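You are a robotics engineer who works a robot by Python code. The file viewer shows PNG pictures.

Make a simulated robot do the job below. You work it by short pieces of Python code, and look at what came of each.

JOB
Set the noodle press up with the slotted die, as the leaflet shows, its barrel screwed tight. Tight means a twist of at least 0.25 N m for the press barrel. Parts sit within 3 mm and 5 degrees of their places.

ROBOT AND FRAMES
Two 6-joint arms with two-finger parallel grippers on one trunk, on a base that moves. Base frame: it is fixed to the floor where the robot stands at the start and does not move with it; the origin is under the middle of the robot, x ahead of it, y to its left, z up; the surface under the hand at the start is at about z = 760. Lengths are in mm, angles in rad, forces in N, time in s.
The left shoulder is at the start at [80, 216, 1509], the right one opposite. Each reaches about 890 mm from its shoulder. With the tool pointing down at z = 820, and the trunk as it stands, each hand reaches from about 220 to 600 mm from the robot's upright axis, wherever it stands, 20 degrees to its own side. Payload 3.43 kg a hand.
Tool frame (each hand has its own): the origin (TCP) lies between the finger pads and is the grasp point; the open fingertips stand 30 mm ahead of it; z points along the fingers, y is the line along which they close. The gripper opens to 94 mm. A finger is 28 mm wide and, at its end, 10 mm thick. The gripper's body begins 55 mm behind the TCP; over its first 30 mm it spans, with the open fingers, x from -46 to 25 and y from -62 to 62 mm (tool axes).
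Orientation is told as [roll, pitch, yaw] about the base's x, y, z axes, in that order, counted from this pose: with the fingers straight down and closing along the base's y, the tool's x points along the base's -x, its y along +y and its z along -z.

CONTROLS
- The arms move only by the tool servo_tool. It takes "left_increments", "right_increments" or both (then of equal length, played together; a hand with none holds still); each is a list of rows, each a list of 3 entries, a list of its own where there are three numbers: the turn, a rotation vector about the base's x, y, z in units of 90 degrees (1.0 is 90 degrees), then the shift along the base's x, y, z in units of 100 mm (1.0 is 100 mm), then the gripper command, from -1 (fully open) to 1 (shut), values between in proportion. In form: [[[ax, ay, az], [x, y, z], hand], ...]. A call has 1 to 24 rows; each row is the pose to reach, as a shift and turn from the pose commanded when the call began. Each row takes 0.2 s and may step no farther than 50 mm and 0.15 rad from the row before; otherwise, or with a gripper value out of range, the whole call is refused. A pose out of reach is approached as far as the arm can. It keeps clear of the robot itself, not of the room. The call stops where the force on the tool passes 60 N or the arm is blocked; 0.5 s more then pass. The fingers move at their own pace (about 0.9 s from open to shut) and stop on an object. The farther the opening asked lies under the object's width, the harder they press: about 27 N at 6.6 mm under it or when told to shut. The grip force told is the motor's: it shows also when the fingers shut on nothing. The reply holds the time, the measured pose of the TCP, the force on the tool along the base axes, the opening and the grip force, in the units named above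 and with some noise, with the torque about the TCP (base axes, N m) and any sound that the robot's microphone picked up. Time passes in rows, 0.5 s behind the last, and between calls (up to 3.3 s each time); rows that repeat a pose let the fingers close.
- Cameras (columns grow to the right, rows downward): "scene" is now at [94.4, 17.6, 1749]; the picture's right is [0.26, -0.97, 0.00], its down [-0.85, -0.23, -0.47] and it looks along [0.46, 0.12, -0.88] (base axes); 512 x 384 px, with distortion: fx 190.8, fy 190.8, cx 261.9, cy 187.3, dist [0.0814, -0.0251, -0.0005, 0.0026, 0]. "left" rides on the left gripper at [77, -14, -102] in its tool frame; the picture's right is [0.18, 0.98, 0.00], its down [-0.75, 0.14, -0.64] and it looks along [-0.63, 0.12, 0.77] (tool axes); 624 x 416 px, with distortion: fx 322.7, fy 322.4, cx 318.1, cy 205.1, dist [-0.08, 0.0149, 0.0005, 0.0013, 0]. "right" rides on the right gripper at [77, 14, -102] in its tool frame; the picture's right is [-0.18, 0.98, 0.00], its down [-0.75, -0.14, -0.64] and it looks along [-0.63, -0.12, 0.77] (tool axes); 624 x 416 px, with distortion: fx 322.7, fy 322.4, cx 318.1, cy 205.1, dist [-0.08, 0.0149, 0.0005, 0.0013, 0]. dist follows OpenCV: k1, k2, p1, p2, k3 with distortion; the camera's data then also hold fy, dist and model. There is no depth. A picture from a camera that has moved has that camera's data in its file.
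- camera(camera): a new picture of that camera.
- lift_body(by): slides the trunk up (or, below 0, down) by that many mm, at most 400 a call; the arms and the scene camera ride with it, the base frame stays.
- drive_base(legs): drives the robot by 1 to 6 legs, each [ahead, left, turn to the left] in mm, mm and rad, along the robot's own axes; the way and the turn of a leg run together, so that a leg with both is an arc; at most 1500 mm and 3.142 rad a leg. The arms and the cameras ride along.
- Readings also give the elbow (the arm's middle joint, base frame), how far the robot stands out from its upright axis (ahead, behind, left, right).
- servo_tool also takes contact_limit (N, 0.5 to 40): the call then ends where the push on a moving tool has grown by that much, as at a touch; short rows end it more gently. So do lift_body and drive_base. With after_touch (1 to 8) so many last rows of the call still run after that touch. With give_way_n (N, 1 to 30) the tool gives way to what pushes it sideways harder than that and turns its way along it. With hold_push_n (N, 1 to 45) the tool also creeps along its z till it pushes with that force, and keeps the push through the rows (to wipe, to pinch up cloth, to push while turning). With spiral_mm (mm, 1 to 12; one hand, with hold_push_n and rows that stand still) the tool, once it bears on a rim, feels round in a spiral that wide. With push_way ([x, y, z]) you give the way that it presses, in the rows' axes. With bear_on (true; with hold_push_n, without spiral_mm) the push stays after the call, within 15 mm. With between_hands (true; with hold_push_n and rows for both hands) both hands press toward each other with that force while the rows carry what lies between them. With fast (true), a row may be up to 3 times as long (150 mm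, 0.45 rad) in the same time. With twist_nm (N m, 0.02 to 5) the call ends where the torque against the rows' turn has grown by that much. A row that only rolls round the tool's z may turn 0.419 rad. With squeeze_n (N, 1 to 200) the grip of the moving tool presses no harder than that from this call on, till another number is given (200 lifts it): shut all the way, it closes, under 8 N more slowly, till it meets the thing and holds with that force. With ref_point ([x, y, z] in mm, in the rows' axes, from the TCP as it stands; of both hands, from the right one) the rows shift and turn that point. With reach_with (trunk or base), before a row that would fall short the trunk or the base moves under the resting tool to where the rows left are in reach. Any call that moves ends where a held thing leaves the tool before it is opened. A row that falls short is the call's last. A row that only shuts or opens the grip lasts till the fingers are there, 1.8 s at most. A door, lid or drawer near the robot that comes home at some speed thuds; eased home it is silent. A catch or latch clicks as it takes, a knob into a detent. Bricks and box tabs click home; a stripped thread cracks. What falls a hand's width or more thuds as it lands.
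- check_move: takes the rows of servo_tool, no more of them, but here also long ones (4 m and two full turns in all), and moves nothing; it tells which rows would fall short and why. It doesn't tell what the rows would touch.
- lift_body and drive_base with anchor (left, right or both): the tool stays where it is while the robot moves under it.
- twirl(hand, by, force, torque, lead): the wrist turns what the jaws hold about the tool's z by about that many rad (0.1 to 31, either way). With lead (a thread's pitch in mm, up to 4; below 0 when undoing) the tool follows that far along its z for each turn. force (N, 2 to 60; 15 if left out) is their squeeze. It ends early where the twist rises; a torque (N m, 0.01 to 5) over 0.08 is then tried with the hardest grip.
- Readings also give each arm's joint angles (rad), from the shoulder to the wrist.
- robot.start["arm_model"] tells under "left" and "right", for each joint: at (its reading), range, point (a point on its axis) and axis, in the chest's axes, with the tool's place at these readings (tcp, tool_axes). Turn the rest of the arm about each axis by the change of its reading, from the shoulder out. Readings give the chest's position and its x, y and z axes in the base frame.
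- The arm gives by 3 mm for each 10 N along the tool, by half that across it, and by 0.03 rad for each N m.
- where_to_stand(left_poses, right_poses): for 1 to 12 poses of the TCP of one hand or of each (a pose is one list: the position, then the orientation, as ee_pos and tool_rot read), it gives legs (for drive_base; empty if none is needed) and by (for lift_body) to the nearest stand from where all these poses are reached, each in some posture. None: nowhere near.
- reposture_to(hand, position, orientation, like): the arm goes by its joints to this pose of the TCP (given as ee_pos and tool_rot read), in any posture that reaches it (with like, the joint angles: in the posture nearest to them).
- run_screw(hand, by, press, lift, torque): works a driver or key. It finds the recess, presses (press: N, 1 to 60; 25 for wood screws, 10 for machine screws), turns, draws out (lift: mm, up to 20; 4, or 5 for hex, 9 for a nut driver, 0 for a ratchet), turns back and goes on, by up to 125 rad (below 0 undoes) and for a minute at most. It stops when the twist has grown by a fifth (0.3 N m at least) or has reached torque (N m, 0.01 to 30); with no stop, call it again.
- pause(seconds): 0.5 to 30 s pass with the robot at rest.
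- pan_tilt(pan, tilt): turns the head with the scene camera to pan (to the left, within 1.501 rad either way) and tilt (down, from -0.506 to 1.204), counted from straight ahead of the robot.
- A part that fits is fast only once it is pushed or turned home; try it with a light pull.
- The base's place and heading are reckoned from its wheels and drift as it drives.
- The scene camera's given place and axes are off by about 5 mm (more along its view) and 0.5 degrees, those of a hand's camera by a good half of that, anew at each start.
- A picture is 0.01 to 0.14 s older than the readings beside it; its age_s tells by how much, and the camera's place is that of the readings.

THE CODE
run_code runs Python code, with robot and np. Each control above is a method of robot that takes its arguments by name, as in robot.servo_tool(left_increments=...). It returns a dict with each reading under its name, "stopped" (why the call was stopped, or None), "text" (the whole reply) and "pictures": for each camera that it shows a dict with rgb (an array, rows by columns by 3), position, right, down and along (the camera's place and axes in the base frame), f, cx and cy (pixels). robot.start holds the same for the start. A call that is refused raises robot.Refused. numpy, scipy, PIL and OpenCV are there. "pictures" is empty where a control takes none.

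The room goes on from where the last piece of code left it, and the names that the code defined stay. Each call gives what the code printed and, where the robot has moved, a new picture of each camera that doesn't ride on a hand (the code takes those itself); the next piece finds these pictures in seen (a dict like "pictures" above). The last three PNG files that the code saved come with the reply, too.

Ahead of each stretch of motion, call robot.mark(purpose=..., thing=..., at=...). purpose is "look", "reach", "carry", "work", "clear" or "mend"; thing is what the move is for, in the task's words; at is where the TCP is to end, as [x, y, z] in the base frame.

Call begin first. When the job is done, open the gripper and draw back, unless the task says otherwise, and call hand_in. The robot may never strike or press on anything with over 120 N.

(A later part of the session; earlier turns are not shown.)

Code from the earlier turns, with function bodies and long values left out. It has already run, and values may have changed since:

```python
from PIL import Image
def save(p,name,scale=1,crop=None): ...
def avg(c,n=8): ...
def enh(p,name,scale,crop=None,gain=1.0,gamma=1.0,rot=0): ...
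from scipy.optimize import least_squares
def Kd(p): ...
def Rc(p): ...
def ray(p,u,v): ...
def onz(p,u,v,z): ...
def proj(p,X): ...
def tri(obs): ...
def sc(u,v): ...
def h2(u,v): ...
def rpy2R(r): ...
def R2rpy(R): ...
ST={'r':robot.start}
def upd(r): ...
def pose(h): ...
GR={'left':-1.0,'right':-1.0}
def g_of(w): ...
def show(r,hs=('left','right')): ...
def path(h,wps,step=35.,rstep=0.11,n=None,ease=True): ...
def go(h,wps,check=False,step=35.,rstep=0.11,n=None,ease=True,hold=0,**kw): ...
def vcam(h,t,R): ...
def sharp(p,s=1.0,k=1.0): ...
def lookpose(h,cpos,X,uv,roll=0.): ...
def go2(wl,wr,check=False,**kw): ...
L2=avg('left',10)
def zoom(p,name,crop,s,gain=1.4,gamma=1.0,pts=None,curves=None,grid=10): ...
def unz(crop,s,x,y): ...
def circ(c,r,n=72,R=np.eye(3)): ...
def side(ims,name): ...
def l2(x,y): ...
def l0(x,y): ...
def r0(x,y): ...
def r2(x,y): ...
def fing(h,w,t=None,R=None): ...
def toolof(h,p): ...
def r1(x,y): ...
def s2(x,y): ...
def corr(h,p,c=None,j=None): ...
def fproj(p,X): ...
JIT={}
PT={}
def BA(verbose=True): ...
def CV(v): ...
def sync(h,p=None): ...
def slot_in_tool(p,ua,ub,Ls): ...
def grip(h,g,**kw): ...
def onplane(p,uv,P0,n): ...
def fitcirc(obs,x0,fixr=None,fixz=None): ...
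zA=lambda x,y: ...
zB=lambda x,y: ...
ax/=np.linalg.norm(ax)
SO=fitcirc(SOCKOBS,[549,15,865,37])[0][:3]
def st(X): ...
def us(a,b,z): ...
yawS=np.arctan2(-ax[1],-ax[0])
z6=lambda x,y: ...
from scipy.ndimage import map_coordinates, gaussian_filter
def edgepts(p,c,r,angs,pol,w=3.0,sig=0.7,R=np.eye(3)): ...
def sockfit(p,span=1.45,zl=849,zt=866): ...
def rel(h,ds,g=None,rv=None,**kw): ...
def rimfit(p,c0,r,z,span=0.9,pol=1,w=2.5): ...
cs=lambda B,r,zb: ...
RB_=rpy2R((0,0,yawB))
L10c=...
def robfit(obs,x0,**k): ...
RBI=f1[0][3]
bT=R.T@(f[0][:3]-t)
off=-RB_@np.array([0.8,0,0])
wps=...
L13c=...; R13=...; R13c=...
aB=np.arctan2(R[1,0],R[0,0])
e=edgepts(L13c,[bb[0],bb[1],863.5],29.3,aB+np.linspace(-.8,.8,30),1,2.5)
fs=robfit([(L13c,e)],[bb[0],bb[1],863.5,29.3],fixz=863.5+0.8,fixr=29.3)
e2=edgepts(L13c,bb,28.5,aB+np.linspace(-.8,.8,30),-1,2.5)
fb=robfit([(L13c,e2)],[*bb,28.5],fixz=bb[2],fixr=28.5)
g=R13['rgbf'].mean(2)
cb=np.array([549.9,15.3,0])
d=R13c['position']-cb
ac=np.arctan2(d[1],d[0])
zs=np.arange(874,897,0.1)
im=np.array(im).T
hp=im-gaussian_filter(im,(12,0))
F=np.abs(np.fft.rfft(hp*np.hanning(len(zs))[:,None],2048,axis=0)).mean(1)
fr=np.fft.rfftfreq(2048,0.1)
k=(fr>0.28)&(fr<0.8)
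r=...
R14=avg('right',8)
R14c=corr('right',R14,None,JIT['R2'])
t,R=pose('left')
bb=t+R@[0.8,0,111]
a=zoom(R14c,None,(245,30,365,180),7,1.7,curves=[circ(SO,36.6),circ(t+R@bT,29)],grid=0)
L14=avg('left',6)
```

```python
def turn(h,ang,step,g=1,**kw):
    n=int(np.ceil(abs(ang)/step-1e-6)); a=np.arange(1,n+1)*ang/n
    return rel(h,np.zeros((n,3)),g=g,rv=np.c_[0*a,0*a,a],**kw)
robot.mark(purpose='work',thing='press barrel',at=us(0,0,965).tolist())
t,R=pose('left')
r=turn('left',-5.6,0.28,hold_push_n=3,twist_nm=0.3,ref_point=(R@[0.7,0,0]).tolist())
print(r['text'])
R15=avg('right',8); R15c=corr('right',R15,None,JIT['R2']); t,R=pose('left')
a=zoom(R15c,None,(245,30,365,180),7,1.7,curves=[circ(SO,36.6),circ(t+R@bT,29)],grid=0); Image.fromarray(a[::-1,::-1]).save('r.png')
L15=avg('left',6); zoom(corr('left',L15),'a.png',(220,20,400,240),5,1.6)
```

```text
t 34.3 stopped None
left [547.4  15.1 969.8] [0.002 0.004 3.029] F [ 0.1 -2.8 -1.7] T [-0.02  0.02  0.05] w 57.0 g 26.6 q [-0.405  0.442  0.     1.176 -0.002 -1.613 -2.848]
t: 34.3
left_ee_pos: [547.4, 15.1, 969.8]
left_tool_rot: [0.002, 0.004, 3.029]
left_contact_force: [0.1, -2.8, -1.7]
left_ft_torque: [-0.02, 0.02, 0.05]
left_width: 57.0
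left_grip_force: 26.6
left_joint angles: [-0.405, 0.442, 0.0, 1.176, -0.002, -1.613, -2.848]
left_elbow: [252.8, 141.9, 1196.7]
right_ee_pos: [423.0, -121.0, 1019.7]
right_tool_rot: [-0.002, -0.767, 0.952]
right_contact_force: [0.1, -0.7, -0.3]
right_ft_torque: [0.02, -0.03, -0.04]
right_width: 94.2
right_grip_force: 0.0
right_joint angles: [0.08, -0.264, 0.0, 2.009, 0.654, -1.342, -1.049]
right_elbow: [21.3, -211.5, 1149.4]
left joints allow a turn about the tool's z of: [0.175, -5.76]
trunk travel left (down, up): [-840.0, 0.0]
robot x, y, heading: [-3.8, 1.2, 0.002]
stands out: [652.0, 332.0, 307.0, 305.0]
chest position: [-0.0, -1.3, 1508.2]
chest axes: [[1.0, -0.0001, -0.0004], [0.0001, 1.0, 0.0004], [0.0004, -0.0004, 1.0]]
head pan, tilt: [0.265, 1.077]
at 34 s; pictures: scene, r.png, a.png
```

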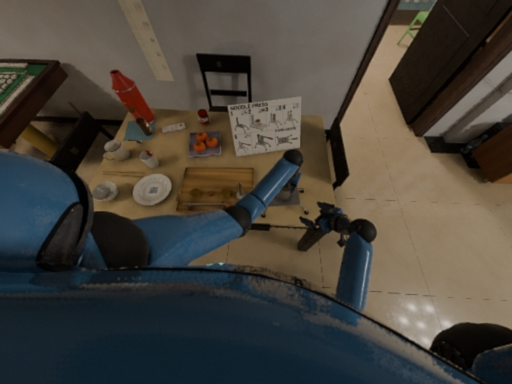

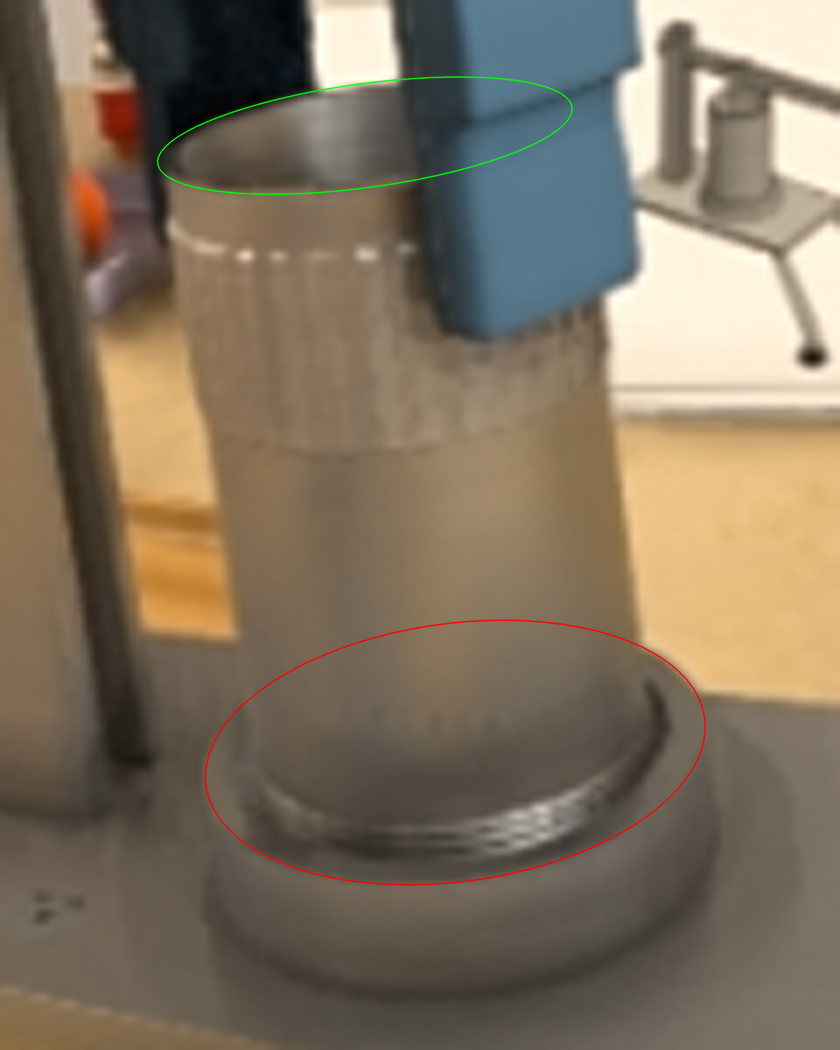

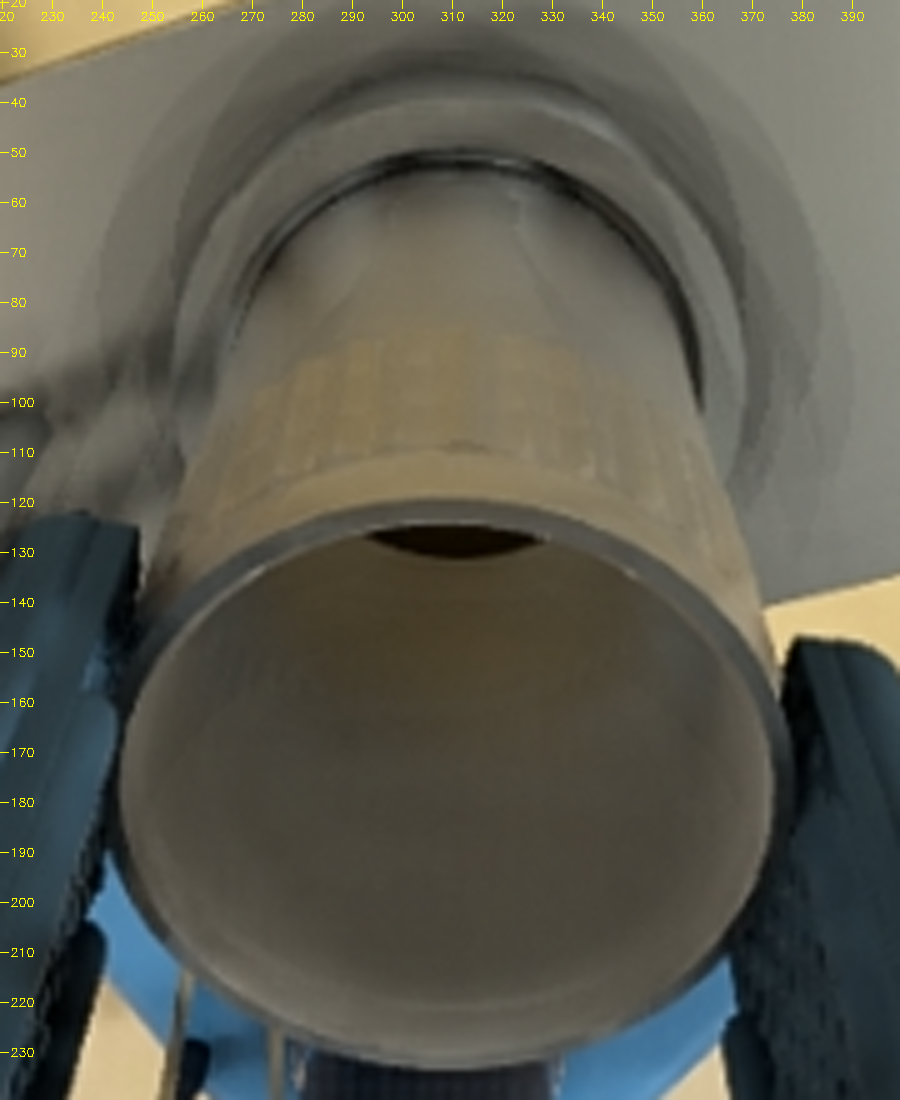

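```python
r=upd(robot.twirl(hand='left',by=17,force=20,torque=0.42,lead=2.8)); print(r['text'])
R16=avg('right',8); R16c=corr('right',R16,None,JIT['R2']); t,R=pose('left')
a=zoom(R16c,None,(200,0,430,230),5,1.7,curves=[circ(SO,36.6),circ([SO[0],SO[1],953.7],29),np.array([PT['c1'],PT['c2'],PT['c3']])],grid=0); Image.fromarray(a[::-1,::-1]).save('r.png')
L16=avg('left',6); zoom(corr('left',L16),'a.png',(200,20,420,240),4,1.6)
```

```text
t: 96.9
left_ee_pos: [549.0, 15.1, 964.6]
left_tool_rot: [0.0, -0.014, -0.149]
left_contact_force: [-0.4, -0.4, 1.0]
left_mean force: [0.04, 0.19, 0.4]
left_ft_torque: [0.0, 0.02, -0.01]
left_width: 71.5
left_grip_force: 0.0
left_joint angles: [-0.405, 0.445, 0.0, 1.155, -0.003, -1.587, 0.257]
left_elbow: [255.0, 140.9, 1199.7]
right_ee_pos: [422.9, -120.6, 1019.8]
right_tool_rot: [-0.002, -0.765, 0.951]
right_contact_force: [-0.1, 0.2, -0.2]
right_mean force: [-0.12, 0.0, -0.02]
right_ft_torque: [0.03, 0.01, -0.01]
right_width: 94.2
right_grip_force: 0.1
right_joint angles: [0.08, -0.264, 0.0, 2.009, 0.654, -1.342, -1.049]
right_elbow: [21.3, -211.5, 1149.4]
trunk travel left (down, up): [-840.0, 0.0]
robot x, y, heading: [-3.8, 1.2, 0.002]
stands out: [598.0, 332.0, 307.0, 305.0]
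chest position: [-0.6, -0.7, 1508.0]
chest axes: [[1.0, 0.0, -0.0002], [0.0, 1.0, 0.0], [0.0002, 0.0, 1.0]]
head pan, tilt: [0.265, 1.077]
fingers rolled: 13.334
strokes: 7
stopped: the twist at the wrist rose to the torque asked for
at 97 s; pictures: scene, r.png, a.png
```

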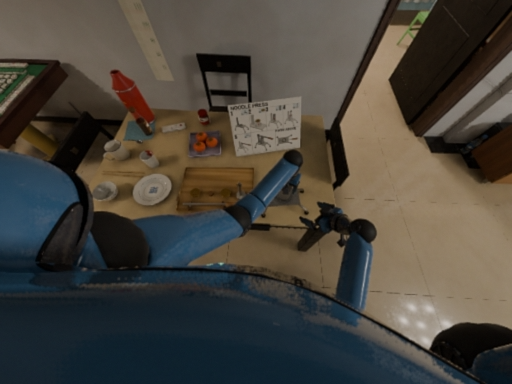

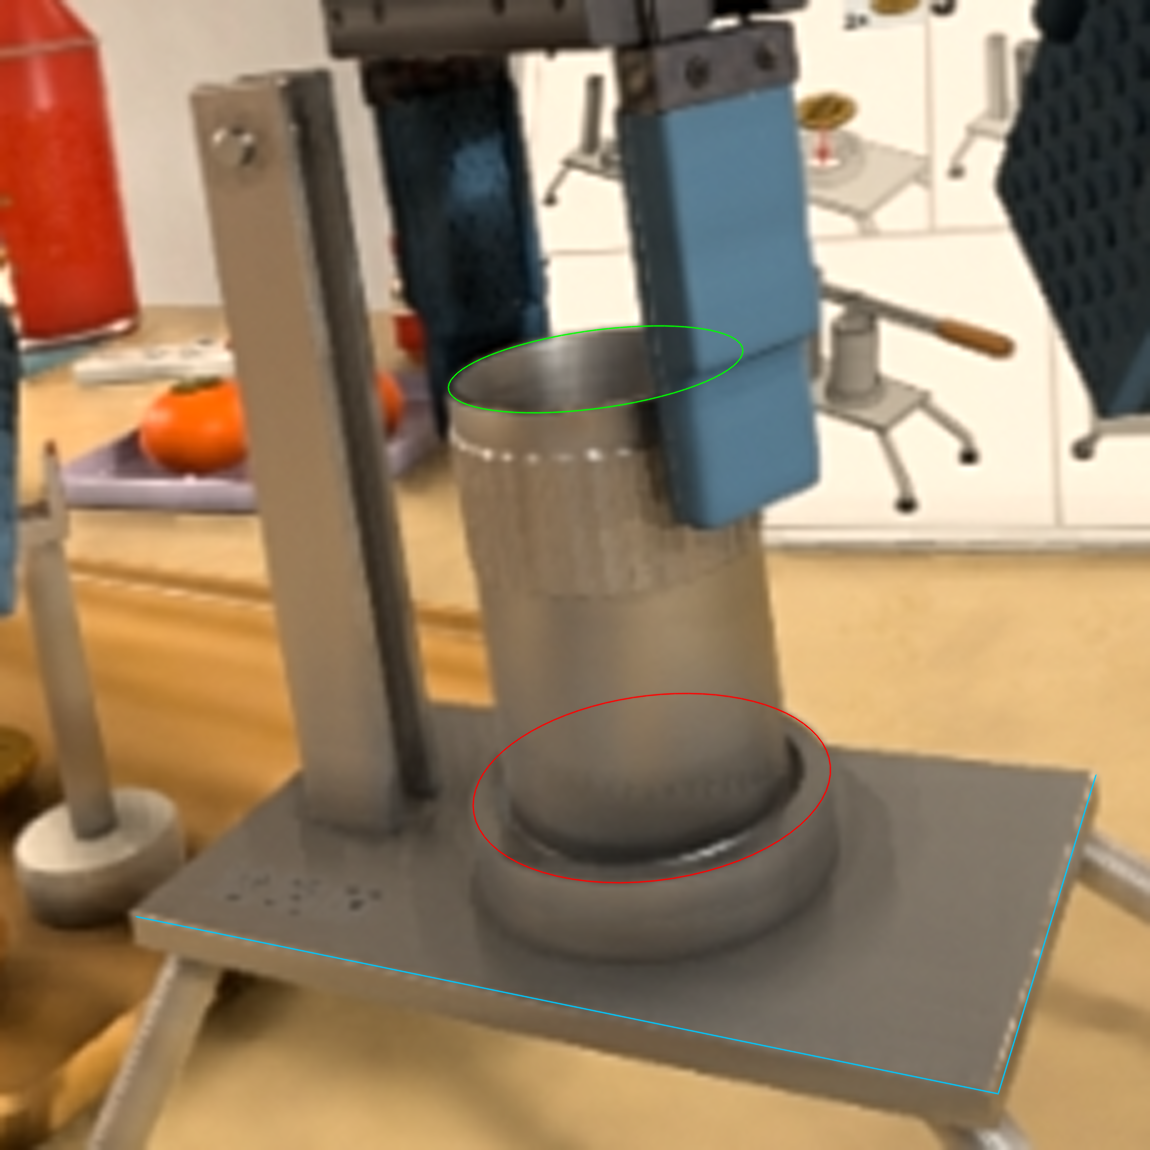

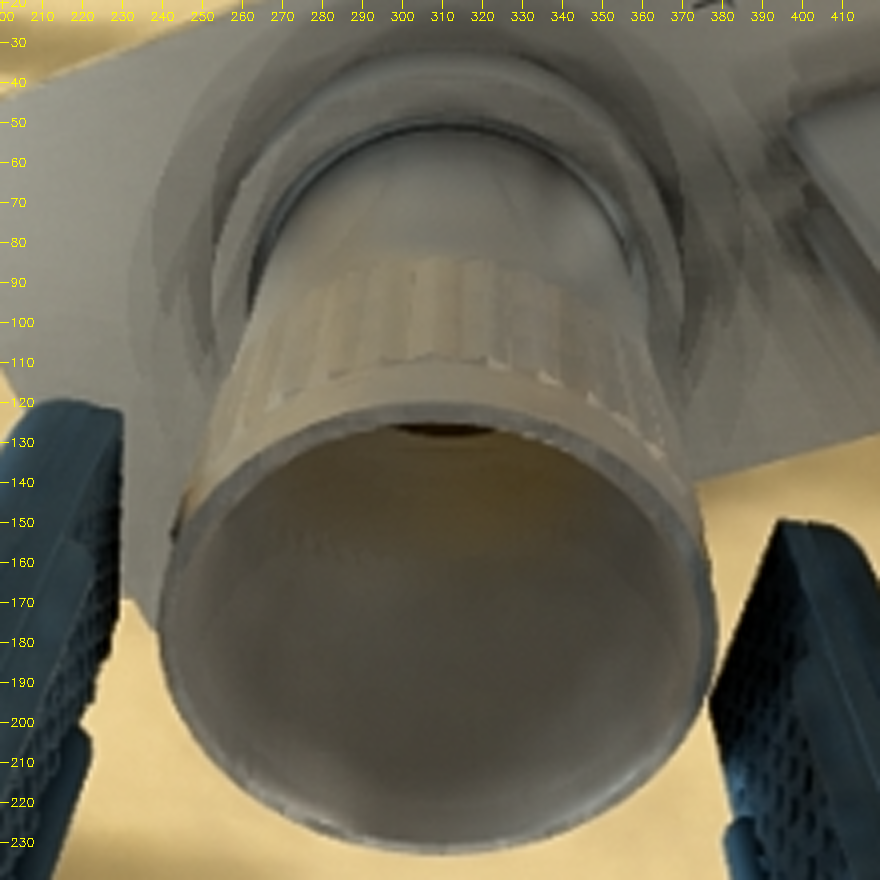

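```python
GR['left']=g_of(71.5)
Pp=np.array([530.5,249.5,783.])
cs=[circ(Pp,26),circ(Pp-[0,0,18],26),np.array([Pp,Pp+[0,0,126]])]
side([zoom(CV('L0'),None,(15,70,135,175),7,1.8,curves=cs),zoom(CV('R2'),None,(385,38,435,150),8,1.8,curves=cs)],'a.png')
side([zoom(L10c,None,(355,95,435,185),8,1.6,curves=cs),zoom(CV('R0'),None,(525,20,624,110),8,1.8,curves=cs)],'b.png')
zoom(CV('L0'),'c.png',(18,122,72,174),18,1.8)
```

```text
at 97 s; pictures: a.png, b.png, c.png
```

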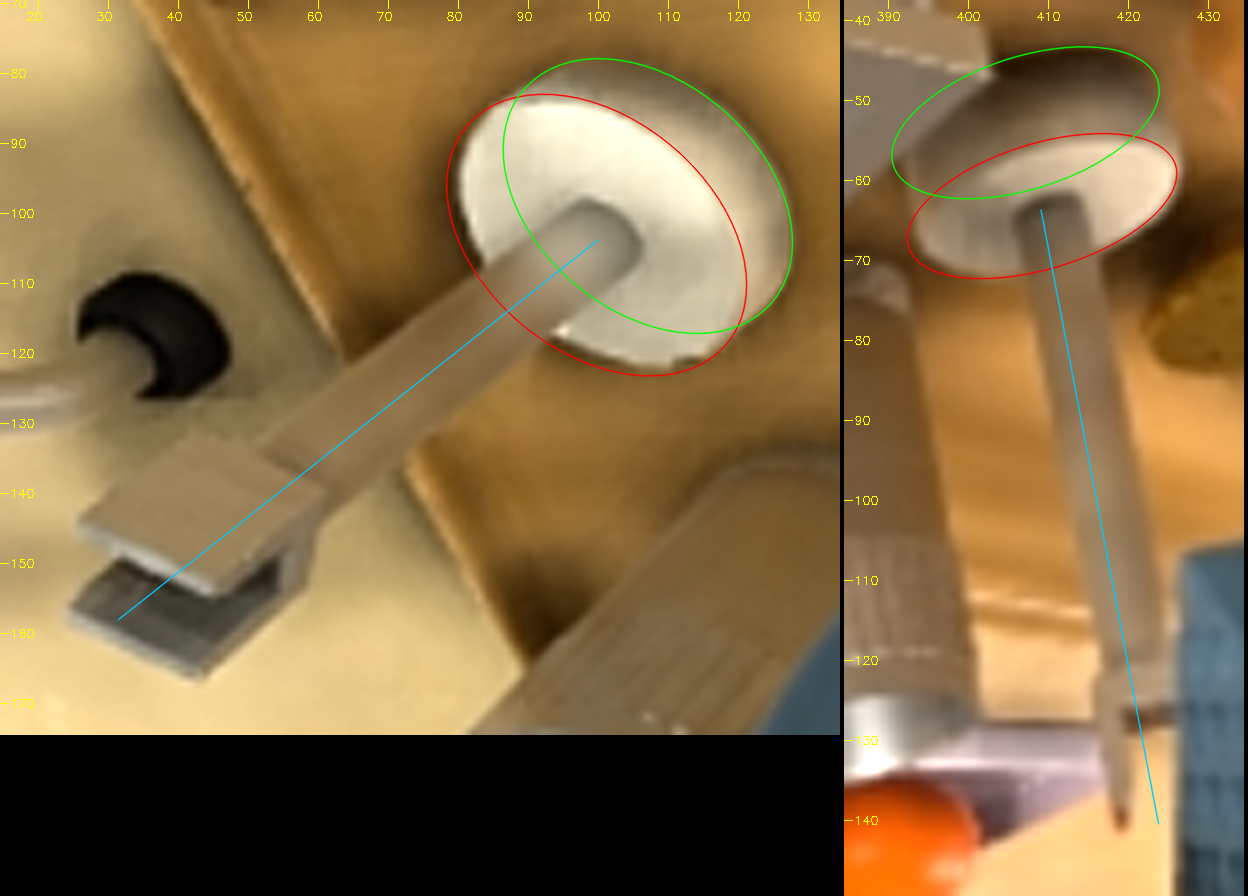

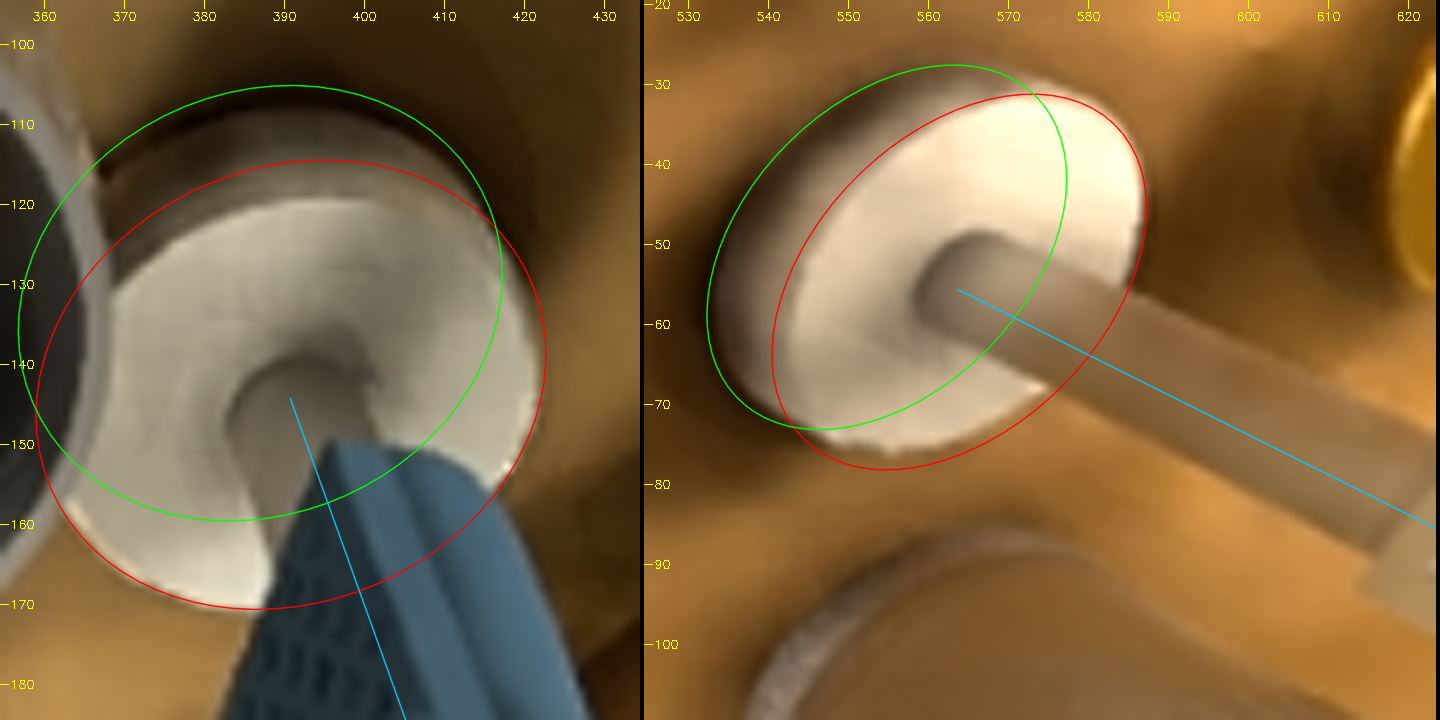

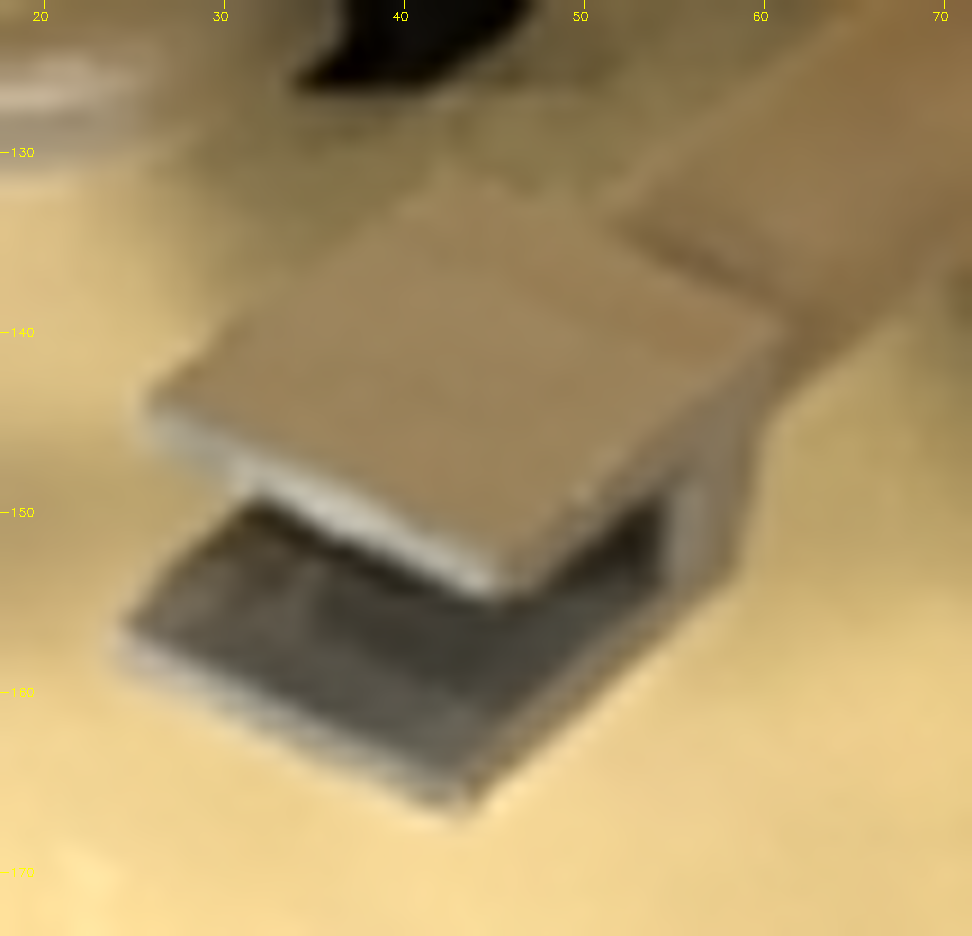

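```python
def forkpts(x):
    cx,cy,zt,th,hl,hw,hh=x; u=np.array([np.cos(th),np.sin(th),0]); v=np.array([-u[1],u[0],0]); c=np.array([cx,cy,zt])
    return lambda a,b,d:c+a*hl*u+b*hw*v-np.array([0,0,d*hh])
L0c=CV('L0')
def f(x):
    F=forkpts(x); res=[]
    for k,uv in [((-1,1,0),(25.5,144.3)),((1,1,0),(45.3,153.3)),((1,-1,0),(43.2,166.7)),((-1,-1,0),(23.6,157.5)),((-1,1,1),(42.5,131.2)),((1,1,1),(61,139.5)),((1,-1,1),(58.5,153.3))]:
        res+=list(proj(L0c,F(*k))[0]-uv)
    res+=[(x[0]-529.3)/.7,(x[1]-249.7)/.7]
    res+=list((proj(CV('R2'),F(1,-1,0))[0]-(419.2,141))/1.5)
    return res
s=least_squares(f,[529.5,250,905,1.18,12,9,28]); FK=s.x; print(FK,np.round(s.fun,1))
def tiltR(yaw,tilt):  # tool z leans toward the tool's +x (camera side)
    return rpy2R((0,tilt,yaw))
TILT=0.2
RP=tiltR(yawS,TILT); print(RP[:,2],ax)
for z in (1095,1105,1115,1125):
    go('left',[(us(0,0,z),RP,-1)],check=True)
```

```text
[529.65  250.195 905.494   1.142   8.906   8.888  25.05 ] [-0.4 -0.5 -0.3 -0.2 -0.2 -0.3  0.1  0.1 -0.  -0.1 -0.   0.5  0.  -0.4  0.5  0.7 -0.6 -0.1]
[ 0.069 -0.186 -0.98 ] [ 0.349 -0.937  0.   ]
20 every row is in reach
20 every row is in reach
20 every row is in reach
20 every row is in reach
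at 97 s; pictures: scene
```

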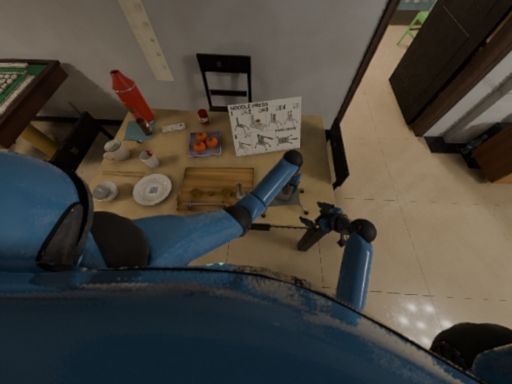

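```python
RPk=tiltR(FK[3],TILT); fc=np.array([FK[0],FK[1],FK[2]-12.5]); gP=g_of(42)
tP=fc-14*RPk[:,2]
wps=[(us(0,2,1000),rpy2R((0,0,-0.1)),GR['left']),(us(-2,45,1025),rpy2R((0,0.02,0.15)),-0.3),(us(-65,92,1025),rpy2R((0,0.08,0.5)),gP),(us(-170,90,1000),rpy2R((0,0.16,0.9)),gP),(tP-45*RPk[:,2],RPk,gP)]
print(st(tP))
r=go('left',wps,check=True,step=38)
if 'every row' in r['text']:
    robot.mark(purpose='reach',thing='piston',at=tP.tolist())
    go('left',wps,step=38)
    L17=avg('left',8); L17c=corr('left',L17)
    F=forkpts(FK); fk=lambda F:[np.array([F(-1,1,d),F(1,1,d),F(1,-1,d),F(-1,-1,d),F(-1,1,d)]) for d in (0,1)]
    zoom(L17c,'a.png',(230,50,400,240),6,1.6,curves=fk(F)+[circ([FK[0],FK[1],784],25.5)])
    R17=avg('right',8); R17c=corr('right',R17,None,JIT['R2'])
    a=zoom(R17c,None,(200,0,430,230),5,1.7,curves=[circ([SO[0],SO[1],953.7],29)],grid=0); Image.fromarray(a[::-1,::-1]).save('r.png')
```

```text
[-229.182   64.891  906.715]
14 every row is in reach
t 100.2 stopped None
left [535.8 261.4 948.8] [0.003 0.199 1.149] F [ 0.3 -0.2  0.8] T [-0.01  0.    0.03] w 41.9 g 0.0 q [ 0.173  0.358  0.     1.234  0.166 -1.705  0.988]
at 100 s; pictures: scene, a.png, r.png
```

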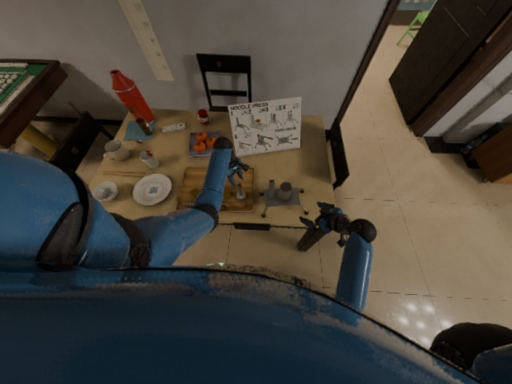

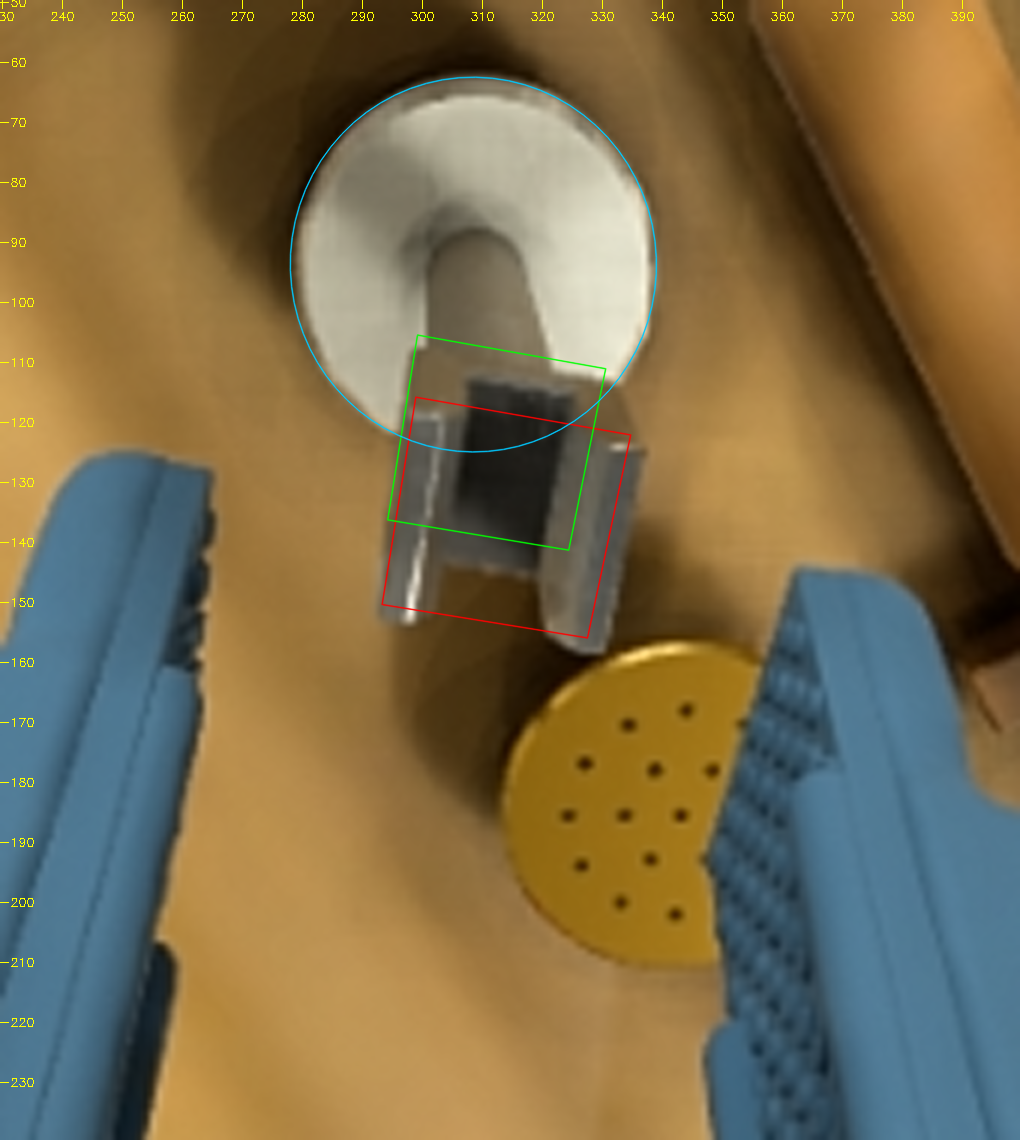

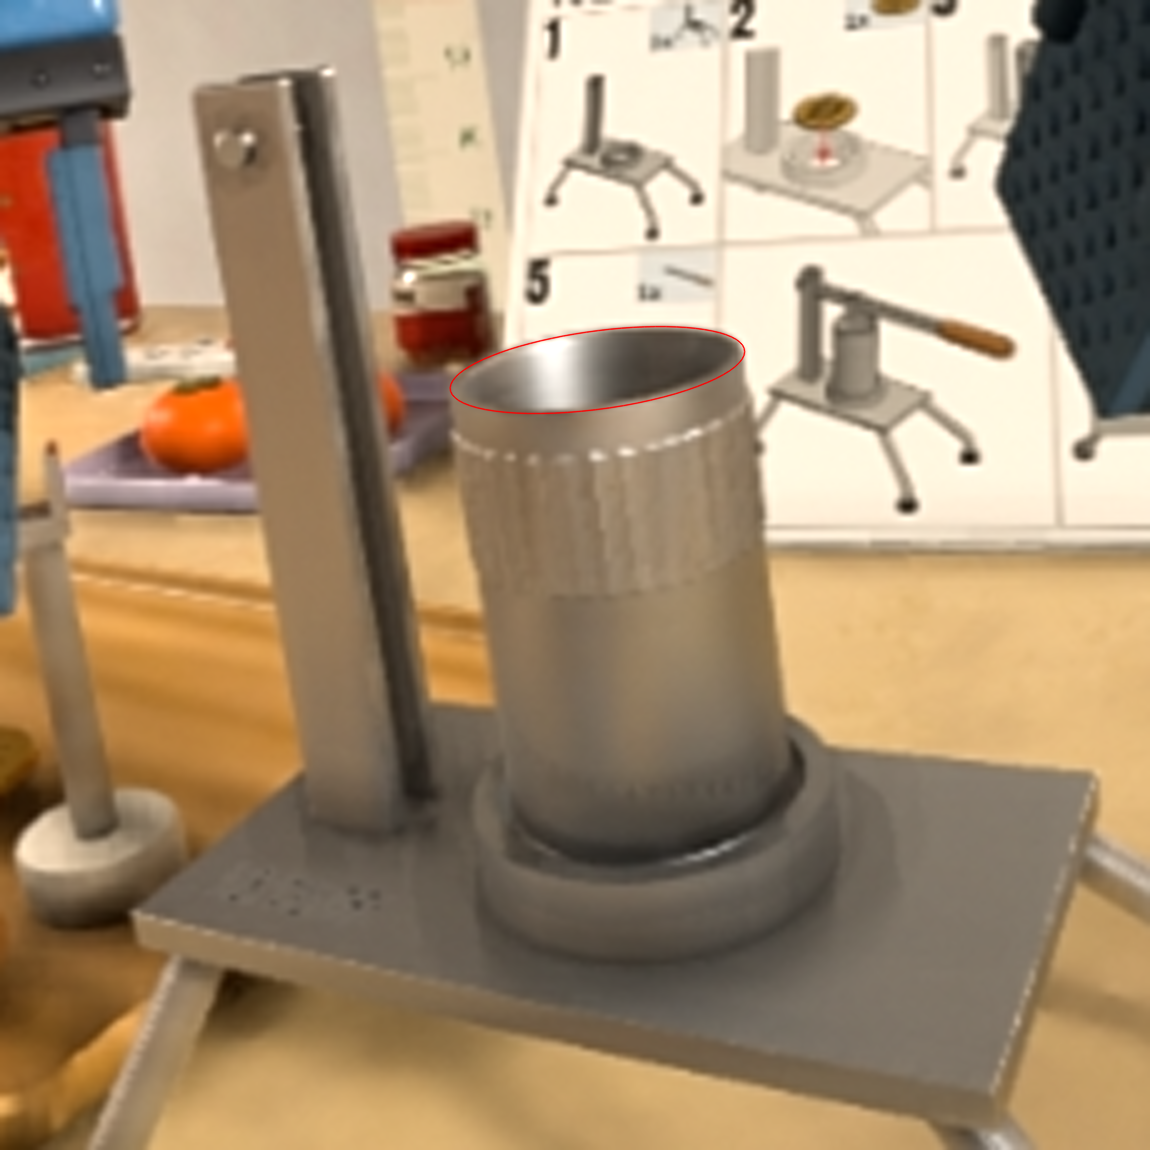

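```python
def f(x):
    F=forkpts([x[0],x[1],905.5,x[2],x[3],x[4],25]); res=[]
    for k,uv in [((-1,-1,0),(298.7,117.7)),((-1,1,0),(337.3,124.8)),((1,1,0),(330.3,158.5)),((1,-1,0),(292.8,152.7))]:
        res+=list(proj(L17c,F(*k))[0]-uv)
    return res
s=least_squares(f,[529.5,250,1.14,9,9]); print(s.x,np.round(s.fun,1))
e=edgepts(L17c,[FK[0],FK[1],784],24.3,np.linspace(0,6.28,60),-1,2.5); print(robfit([(L17c,e)],[FK[0],FK[1],784,24.3],fixz=784))
print('slot',np.linalg.norm(onz(L17c,307.5,113,886)-onz(L17c,325.3,116,886)))
t,R=toolof('left',L17); print(t,pose('left')[0])
FK2=np.array([s.x[0],s.x[1],905.5,s.x[2],s.x[3],s.x[4],25])
RPk=tiltR(FK2[3],TILT); fc=np.array([FK2[0],FK2[1],FK2[2]-12.5]); tP=fc-14*RPk[:,2]
ST['r']['left_ee_pos']=np.array([t[0],t[1],(t[2]+pose('left')[0][2])/2])
assert abs(FK2[3]-FK[3])<0.1
go('left',[(tP,RPk,gP)],n=3)
L18=avg('left',6); L18c=corr('left',L18); t,R=toolof('left',L18); print(t)
zoom(L18c,'a.png',(230,50,400,240),6,1.6,curves=fk(forkpts(FK2))+fing('left',42.9,t,R))
```

```text
[529.338 251.601   1.142   9.002   9.699] [-0.1  0.2  0.2 -0.1 -0.2  0.1  0.1 -0.1]
(array([529.371, 249.935, 784.   ,  24.993]), np.float64(0.46939849732218164), [28])
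slot 9.8550270924807
[536.449 261.875 951.43 ] [535.8 261.4 948.8]
t 101.3 stopped None
left [530.1 252.6 907.3] [0.003 0.197 1.149] F [-0.1  0.   0.4] T [0.02 0.04 0.03] w 41.9 g 0.0 q [ 0.155  0.358  0.     1.1    0.164 -1.571  0.981]
[529.09  253.229 908.036]
at 101 s; pictures: scene, a.png
```

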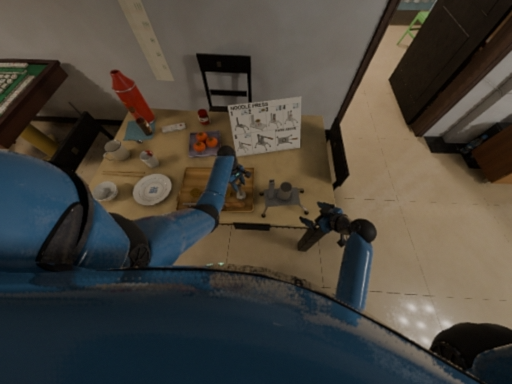

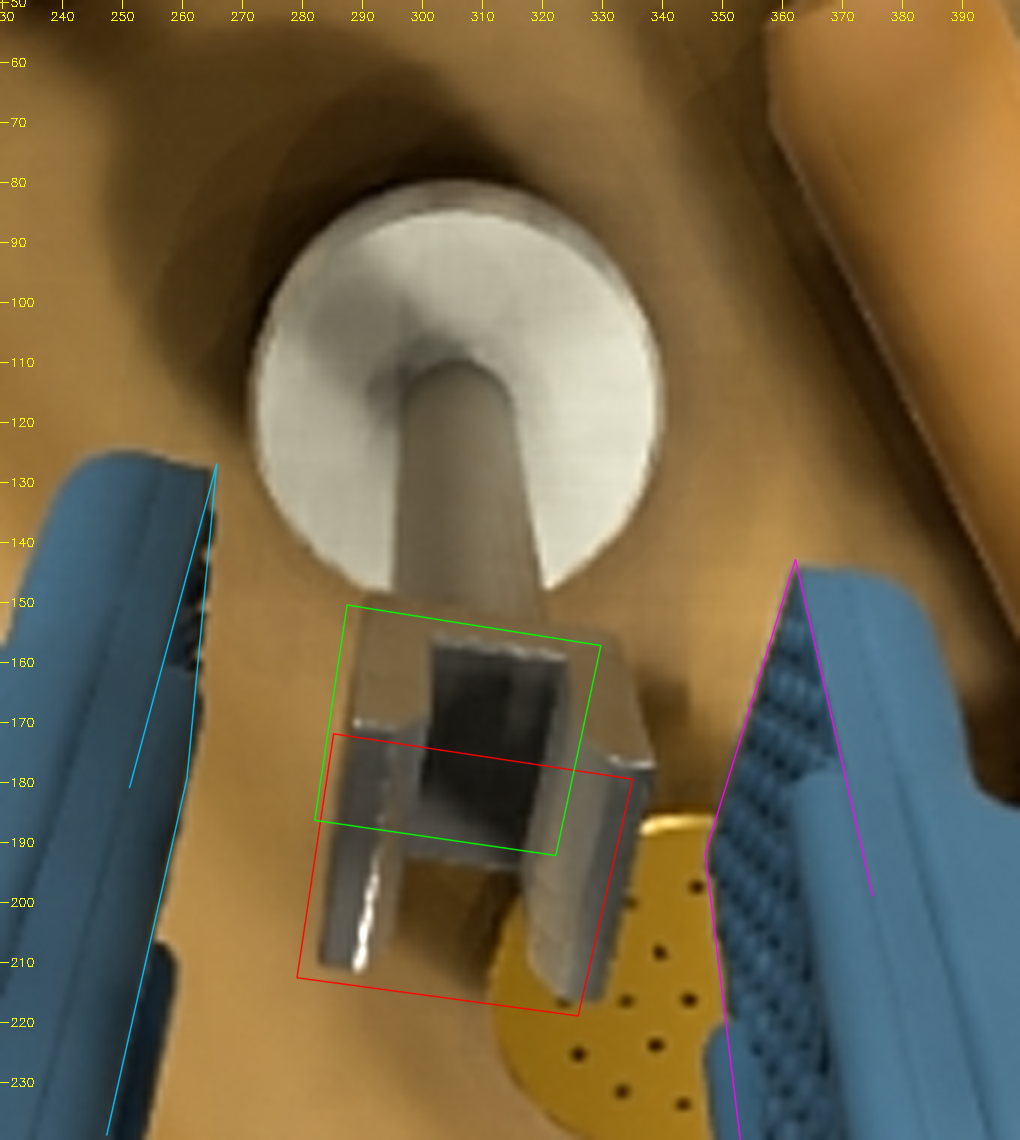

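```python
def forkfit(p,uvs,x0):
    def f(x):
        F=forkpts([x[0],x[1],x[2],x[3],9.0,9.6,25]); return np.ravel([proj(p,F(*k))[0]-uv for k,uv in zip([(-1,-1,0),(-1,1,0),(1,1,0),(1,-1,0)],uvs)])
    s=least_squares(f,x0); return s.x,np.abs(s.fun).max()
x,m=forkfit(L18c,[(288.3,169.3),(338.8,177.5),(329.8,216.5),(282.6,210.3)],[529,251,905,1.14]); q=R.T@(x[:3]-t); print(x,m,q)
d=R@np.array([0,q[1],0])
if abs(q[1])<0.6: r=grip('left',1.0)
else: rel('left',[d]*6,g=[gP,1,1,1,1,1])
L19=avg('left',6); L19c=corr('left',L19); t,R=toolof('left',L19)
e=edgepts(L19c,[FK[0],FK[1],784],24.5,np.linspace(0,6.28,60),-1,4); hf=robfit([(L19c,e)],[FK[0],FK[1],784,24.3],fixz=784); print(hf)
zoom(L19c,'a.png',(230,50,400,240),6,1.6,pts=e)
```

```text
[527.623 250.638 906.332   1.147] 0.6926322986045648 [2.564 0.259 2.265]
t 102.5 stopped None
left [530.  252.5 907.2] [0.002 0.197 1.14 ] F [ 0.1 -0.4  0.6] T [-0.04  0.03  0.  ] w 22.9 g 27.4 q [ 0.155  0.354  0.     1.105  0.162 -1.571  0.974]
(array([528.741, 251.167, 784.   ,  24.62 ]), np.float64(0.6289556061110382), [29])
at 103 s; pictures: scene, a.png
```

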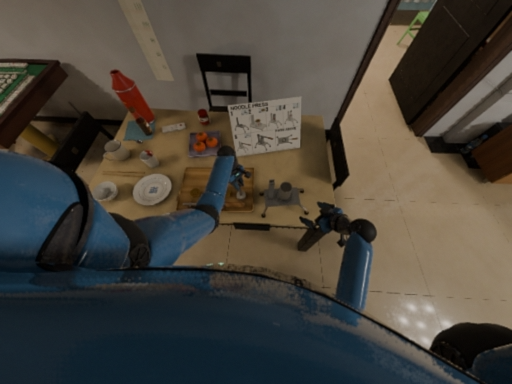

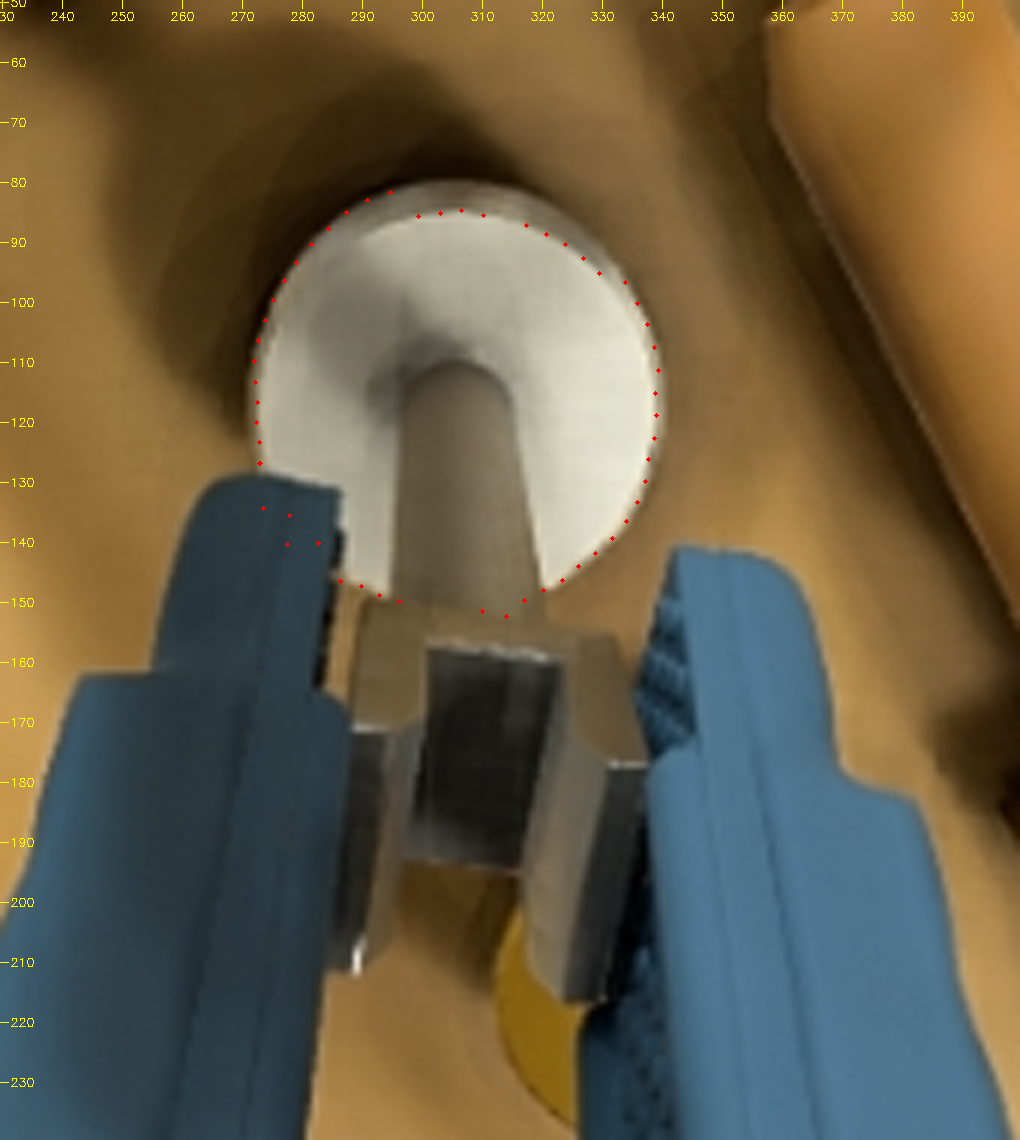

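```python
def tool_plane(p,h,uv,axis,val):
    t,R=toolof(h,p); c,w=ray(corr(h,p),*uv); c=R.T@(c-t); w=R.T@w; return c+w*(val-c[axis])/w[axis]
for uv in [(283,164),(287.5,168),(345,174),(338,177)]: print(tool_plane(L19,'left',uv,0,13.5))
# rib outline in the open finger (L2: right finger, inner face y=40.6)
for uv in [(414.5,184.5),(408,189),(408,196)]: print('L2',tool_plane(L2,'left',uv,1,40.6),tool_plane(L2,'left',uv,1,38.8))
print('far rib',tool_plane(L2,'left',(393,225),1,40.6),tool_plane(L2,'left',(390,229),1,38.8))
t,R=toolof('left',L18); F=forkpts([*x,9,9.6,25]); print([ (R.T@(F(*k)-t)).round(1) for k in [(-1,1,0),(1,1,0),(-1,1,1),(1,1,1)]])
```

```text
[ 13.5   -11.767   3.816]
[13.5   -9.937  1.618]
[13.5   11.798  3.469]
[13.5    8.933  0.738]
L2 [12.518 40.6    5.258] [14.82  38.8    1.708]
L2 [ 7.481 40.6    8.87 ] [ 9.957 38.8    5.194]
L2 [ 5.835 40.6    6.22 ] [ 8.368 38.8    2.636]
far rib [-12.194  40.6     7.645] [-12.501  38.8     5.043]
[array([11.4,  9.9,  4.1]), array([-6.3,  9.9,  0.5]), array([ 6.4,  9.7, 28.6]), array([-11.3,   9.7,  25. ])]
at 103 s; pictures: none, as the robot has not moved
```

```python
t,R=pose('left')
robot.mark(purpose='mend',thing='piston',at=(t+[0,0,7]).tolist())
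grip('left',0.35)
rel('left',[[0,0,4],[0,0,7]],g=0.35)
grip('left',1.0)
L20=avg('left',6); L20c=corr('left',L20); t,R=toolof('left',L20); print(t,R2rpy(R))
zoom(L20c,'a.png',(230,50,400,240),6,1.6,curves=[circ([529,251,784],24.5),circ([529,251,766],25.5)])
```

```text
t 103.6 stopped None
left [529.7 252.3 908.3] [0.002 0.197 1.14 ] F [-0.1 -0.1 -0.5] T [ 0.03 -0.02 -0.03] w 30.0 g 0.1 q [ 0.155  0.356  0.     1.105  0.164 -1.573  0.974]
t 104.4 stopped None
left [530.7 253.1 915.3] [0.002 0.197 1.14 ] F [ 0.4  0.3 -0.2] T [0.01 0.   0.  ] w 30.0 g 0.1 q [ 0.155  0.351  0.     1.133  0.164 -1.593  0.979]
t 105.1 stopped None
left [529.2 251.7 916.1] [0.003 0.197 1.14 ] F [0.  0.2 0.7] T [ 0.01  0.01 -0.01] w 19.4 g 27.3 q [ 0.155  0.351  0.     1.133  0.162 -1.597  0.979]
[530.63  252.698 916.197] [0.003 0.197 1.142]
at 105 s; pictures: scene, a.png
```

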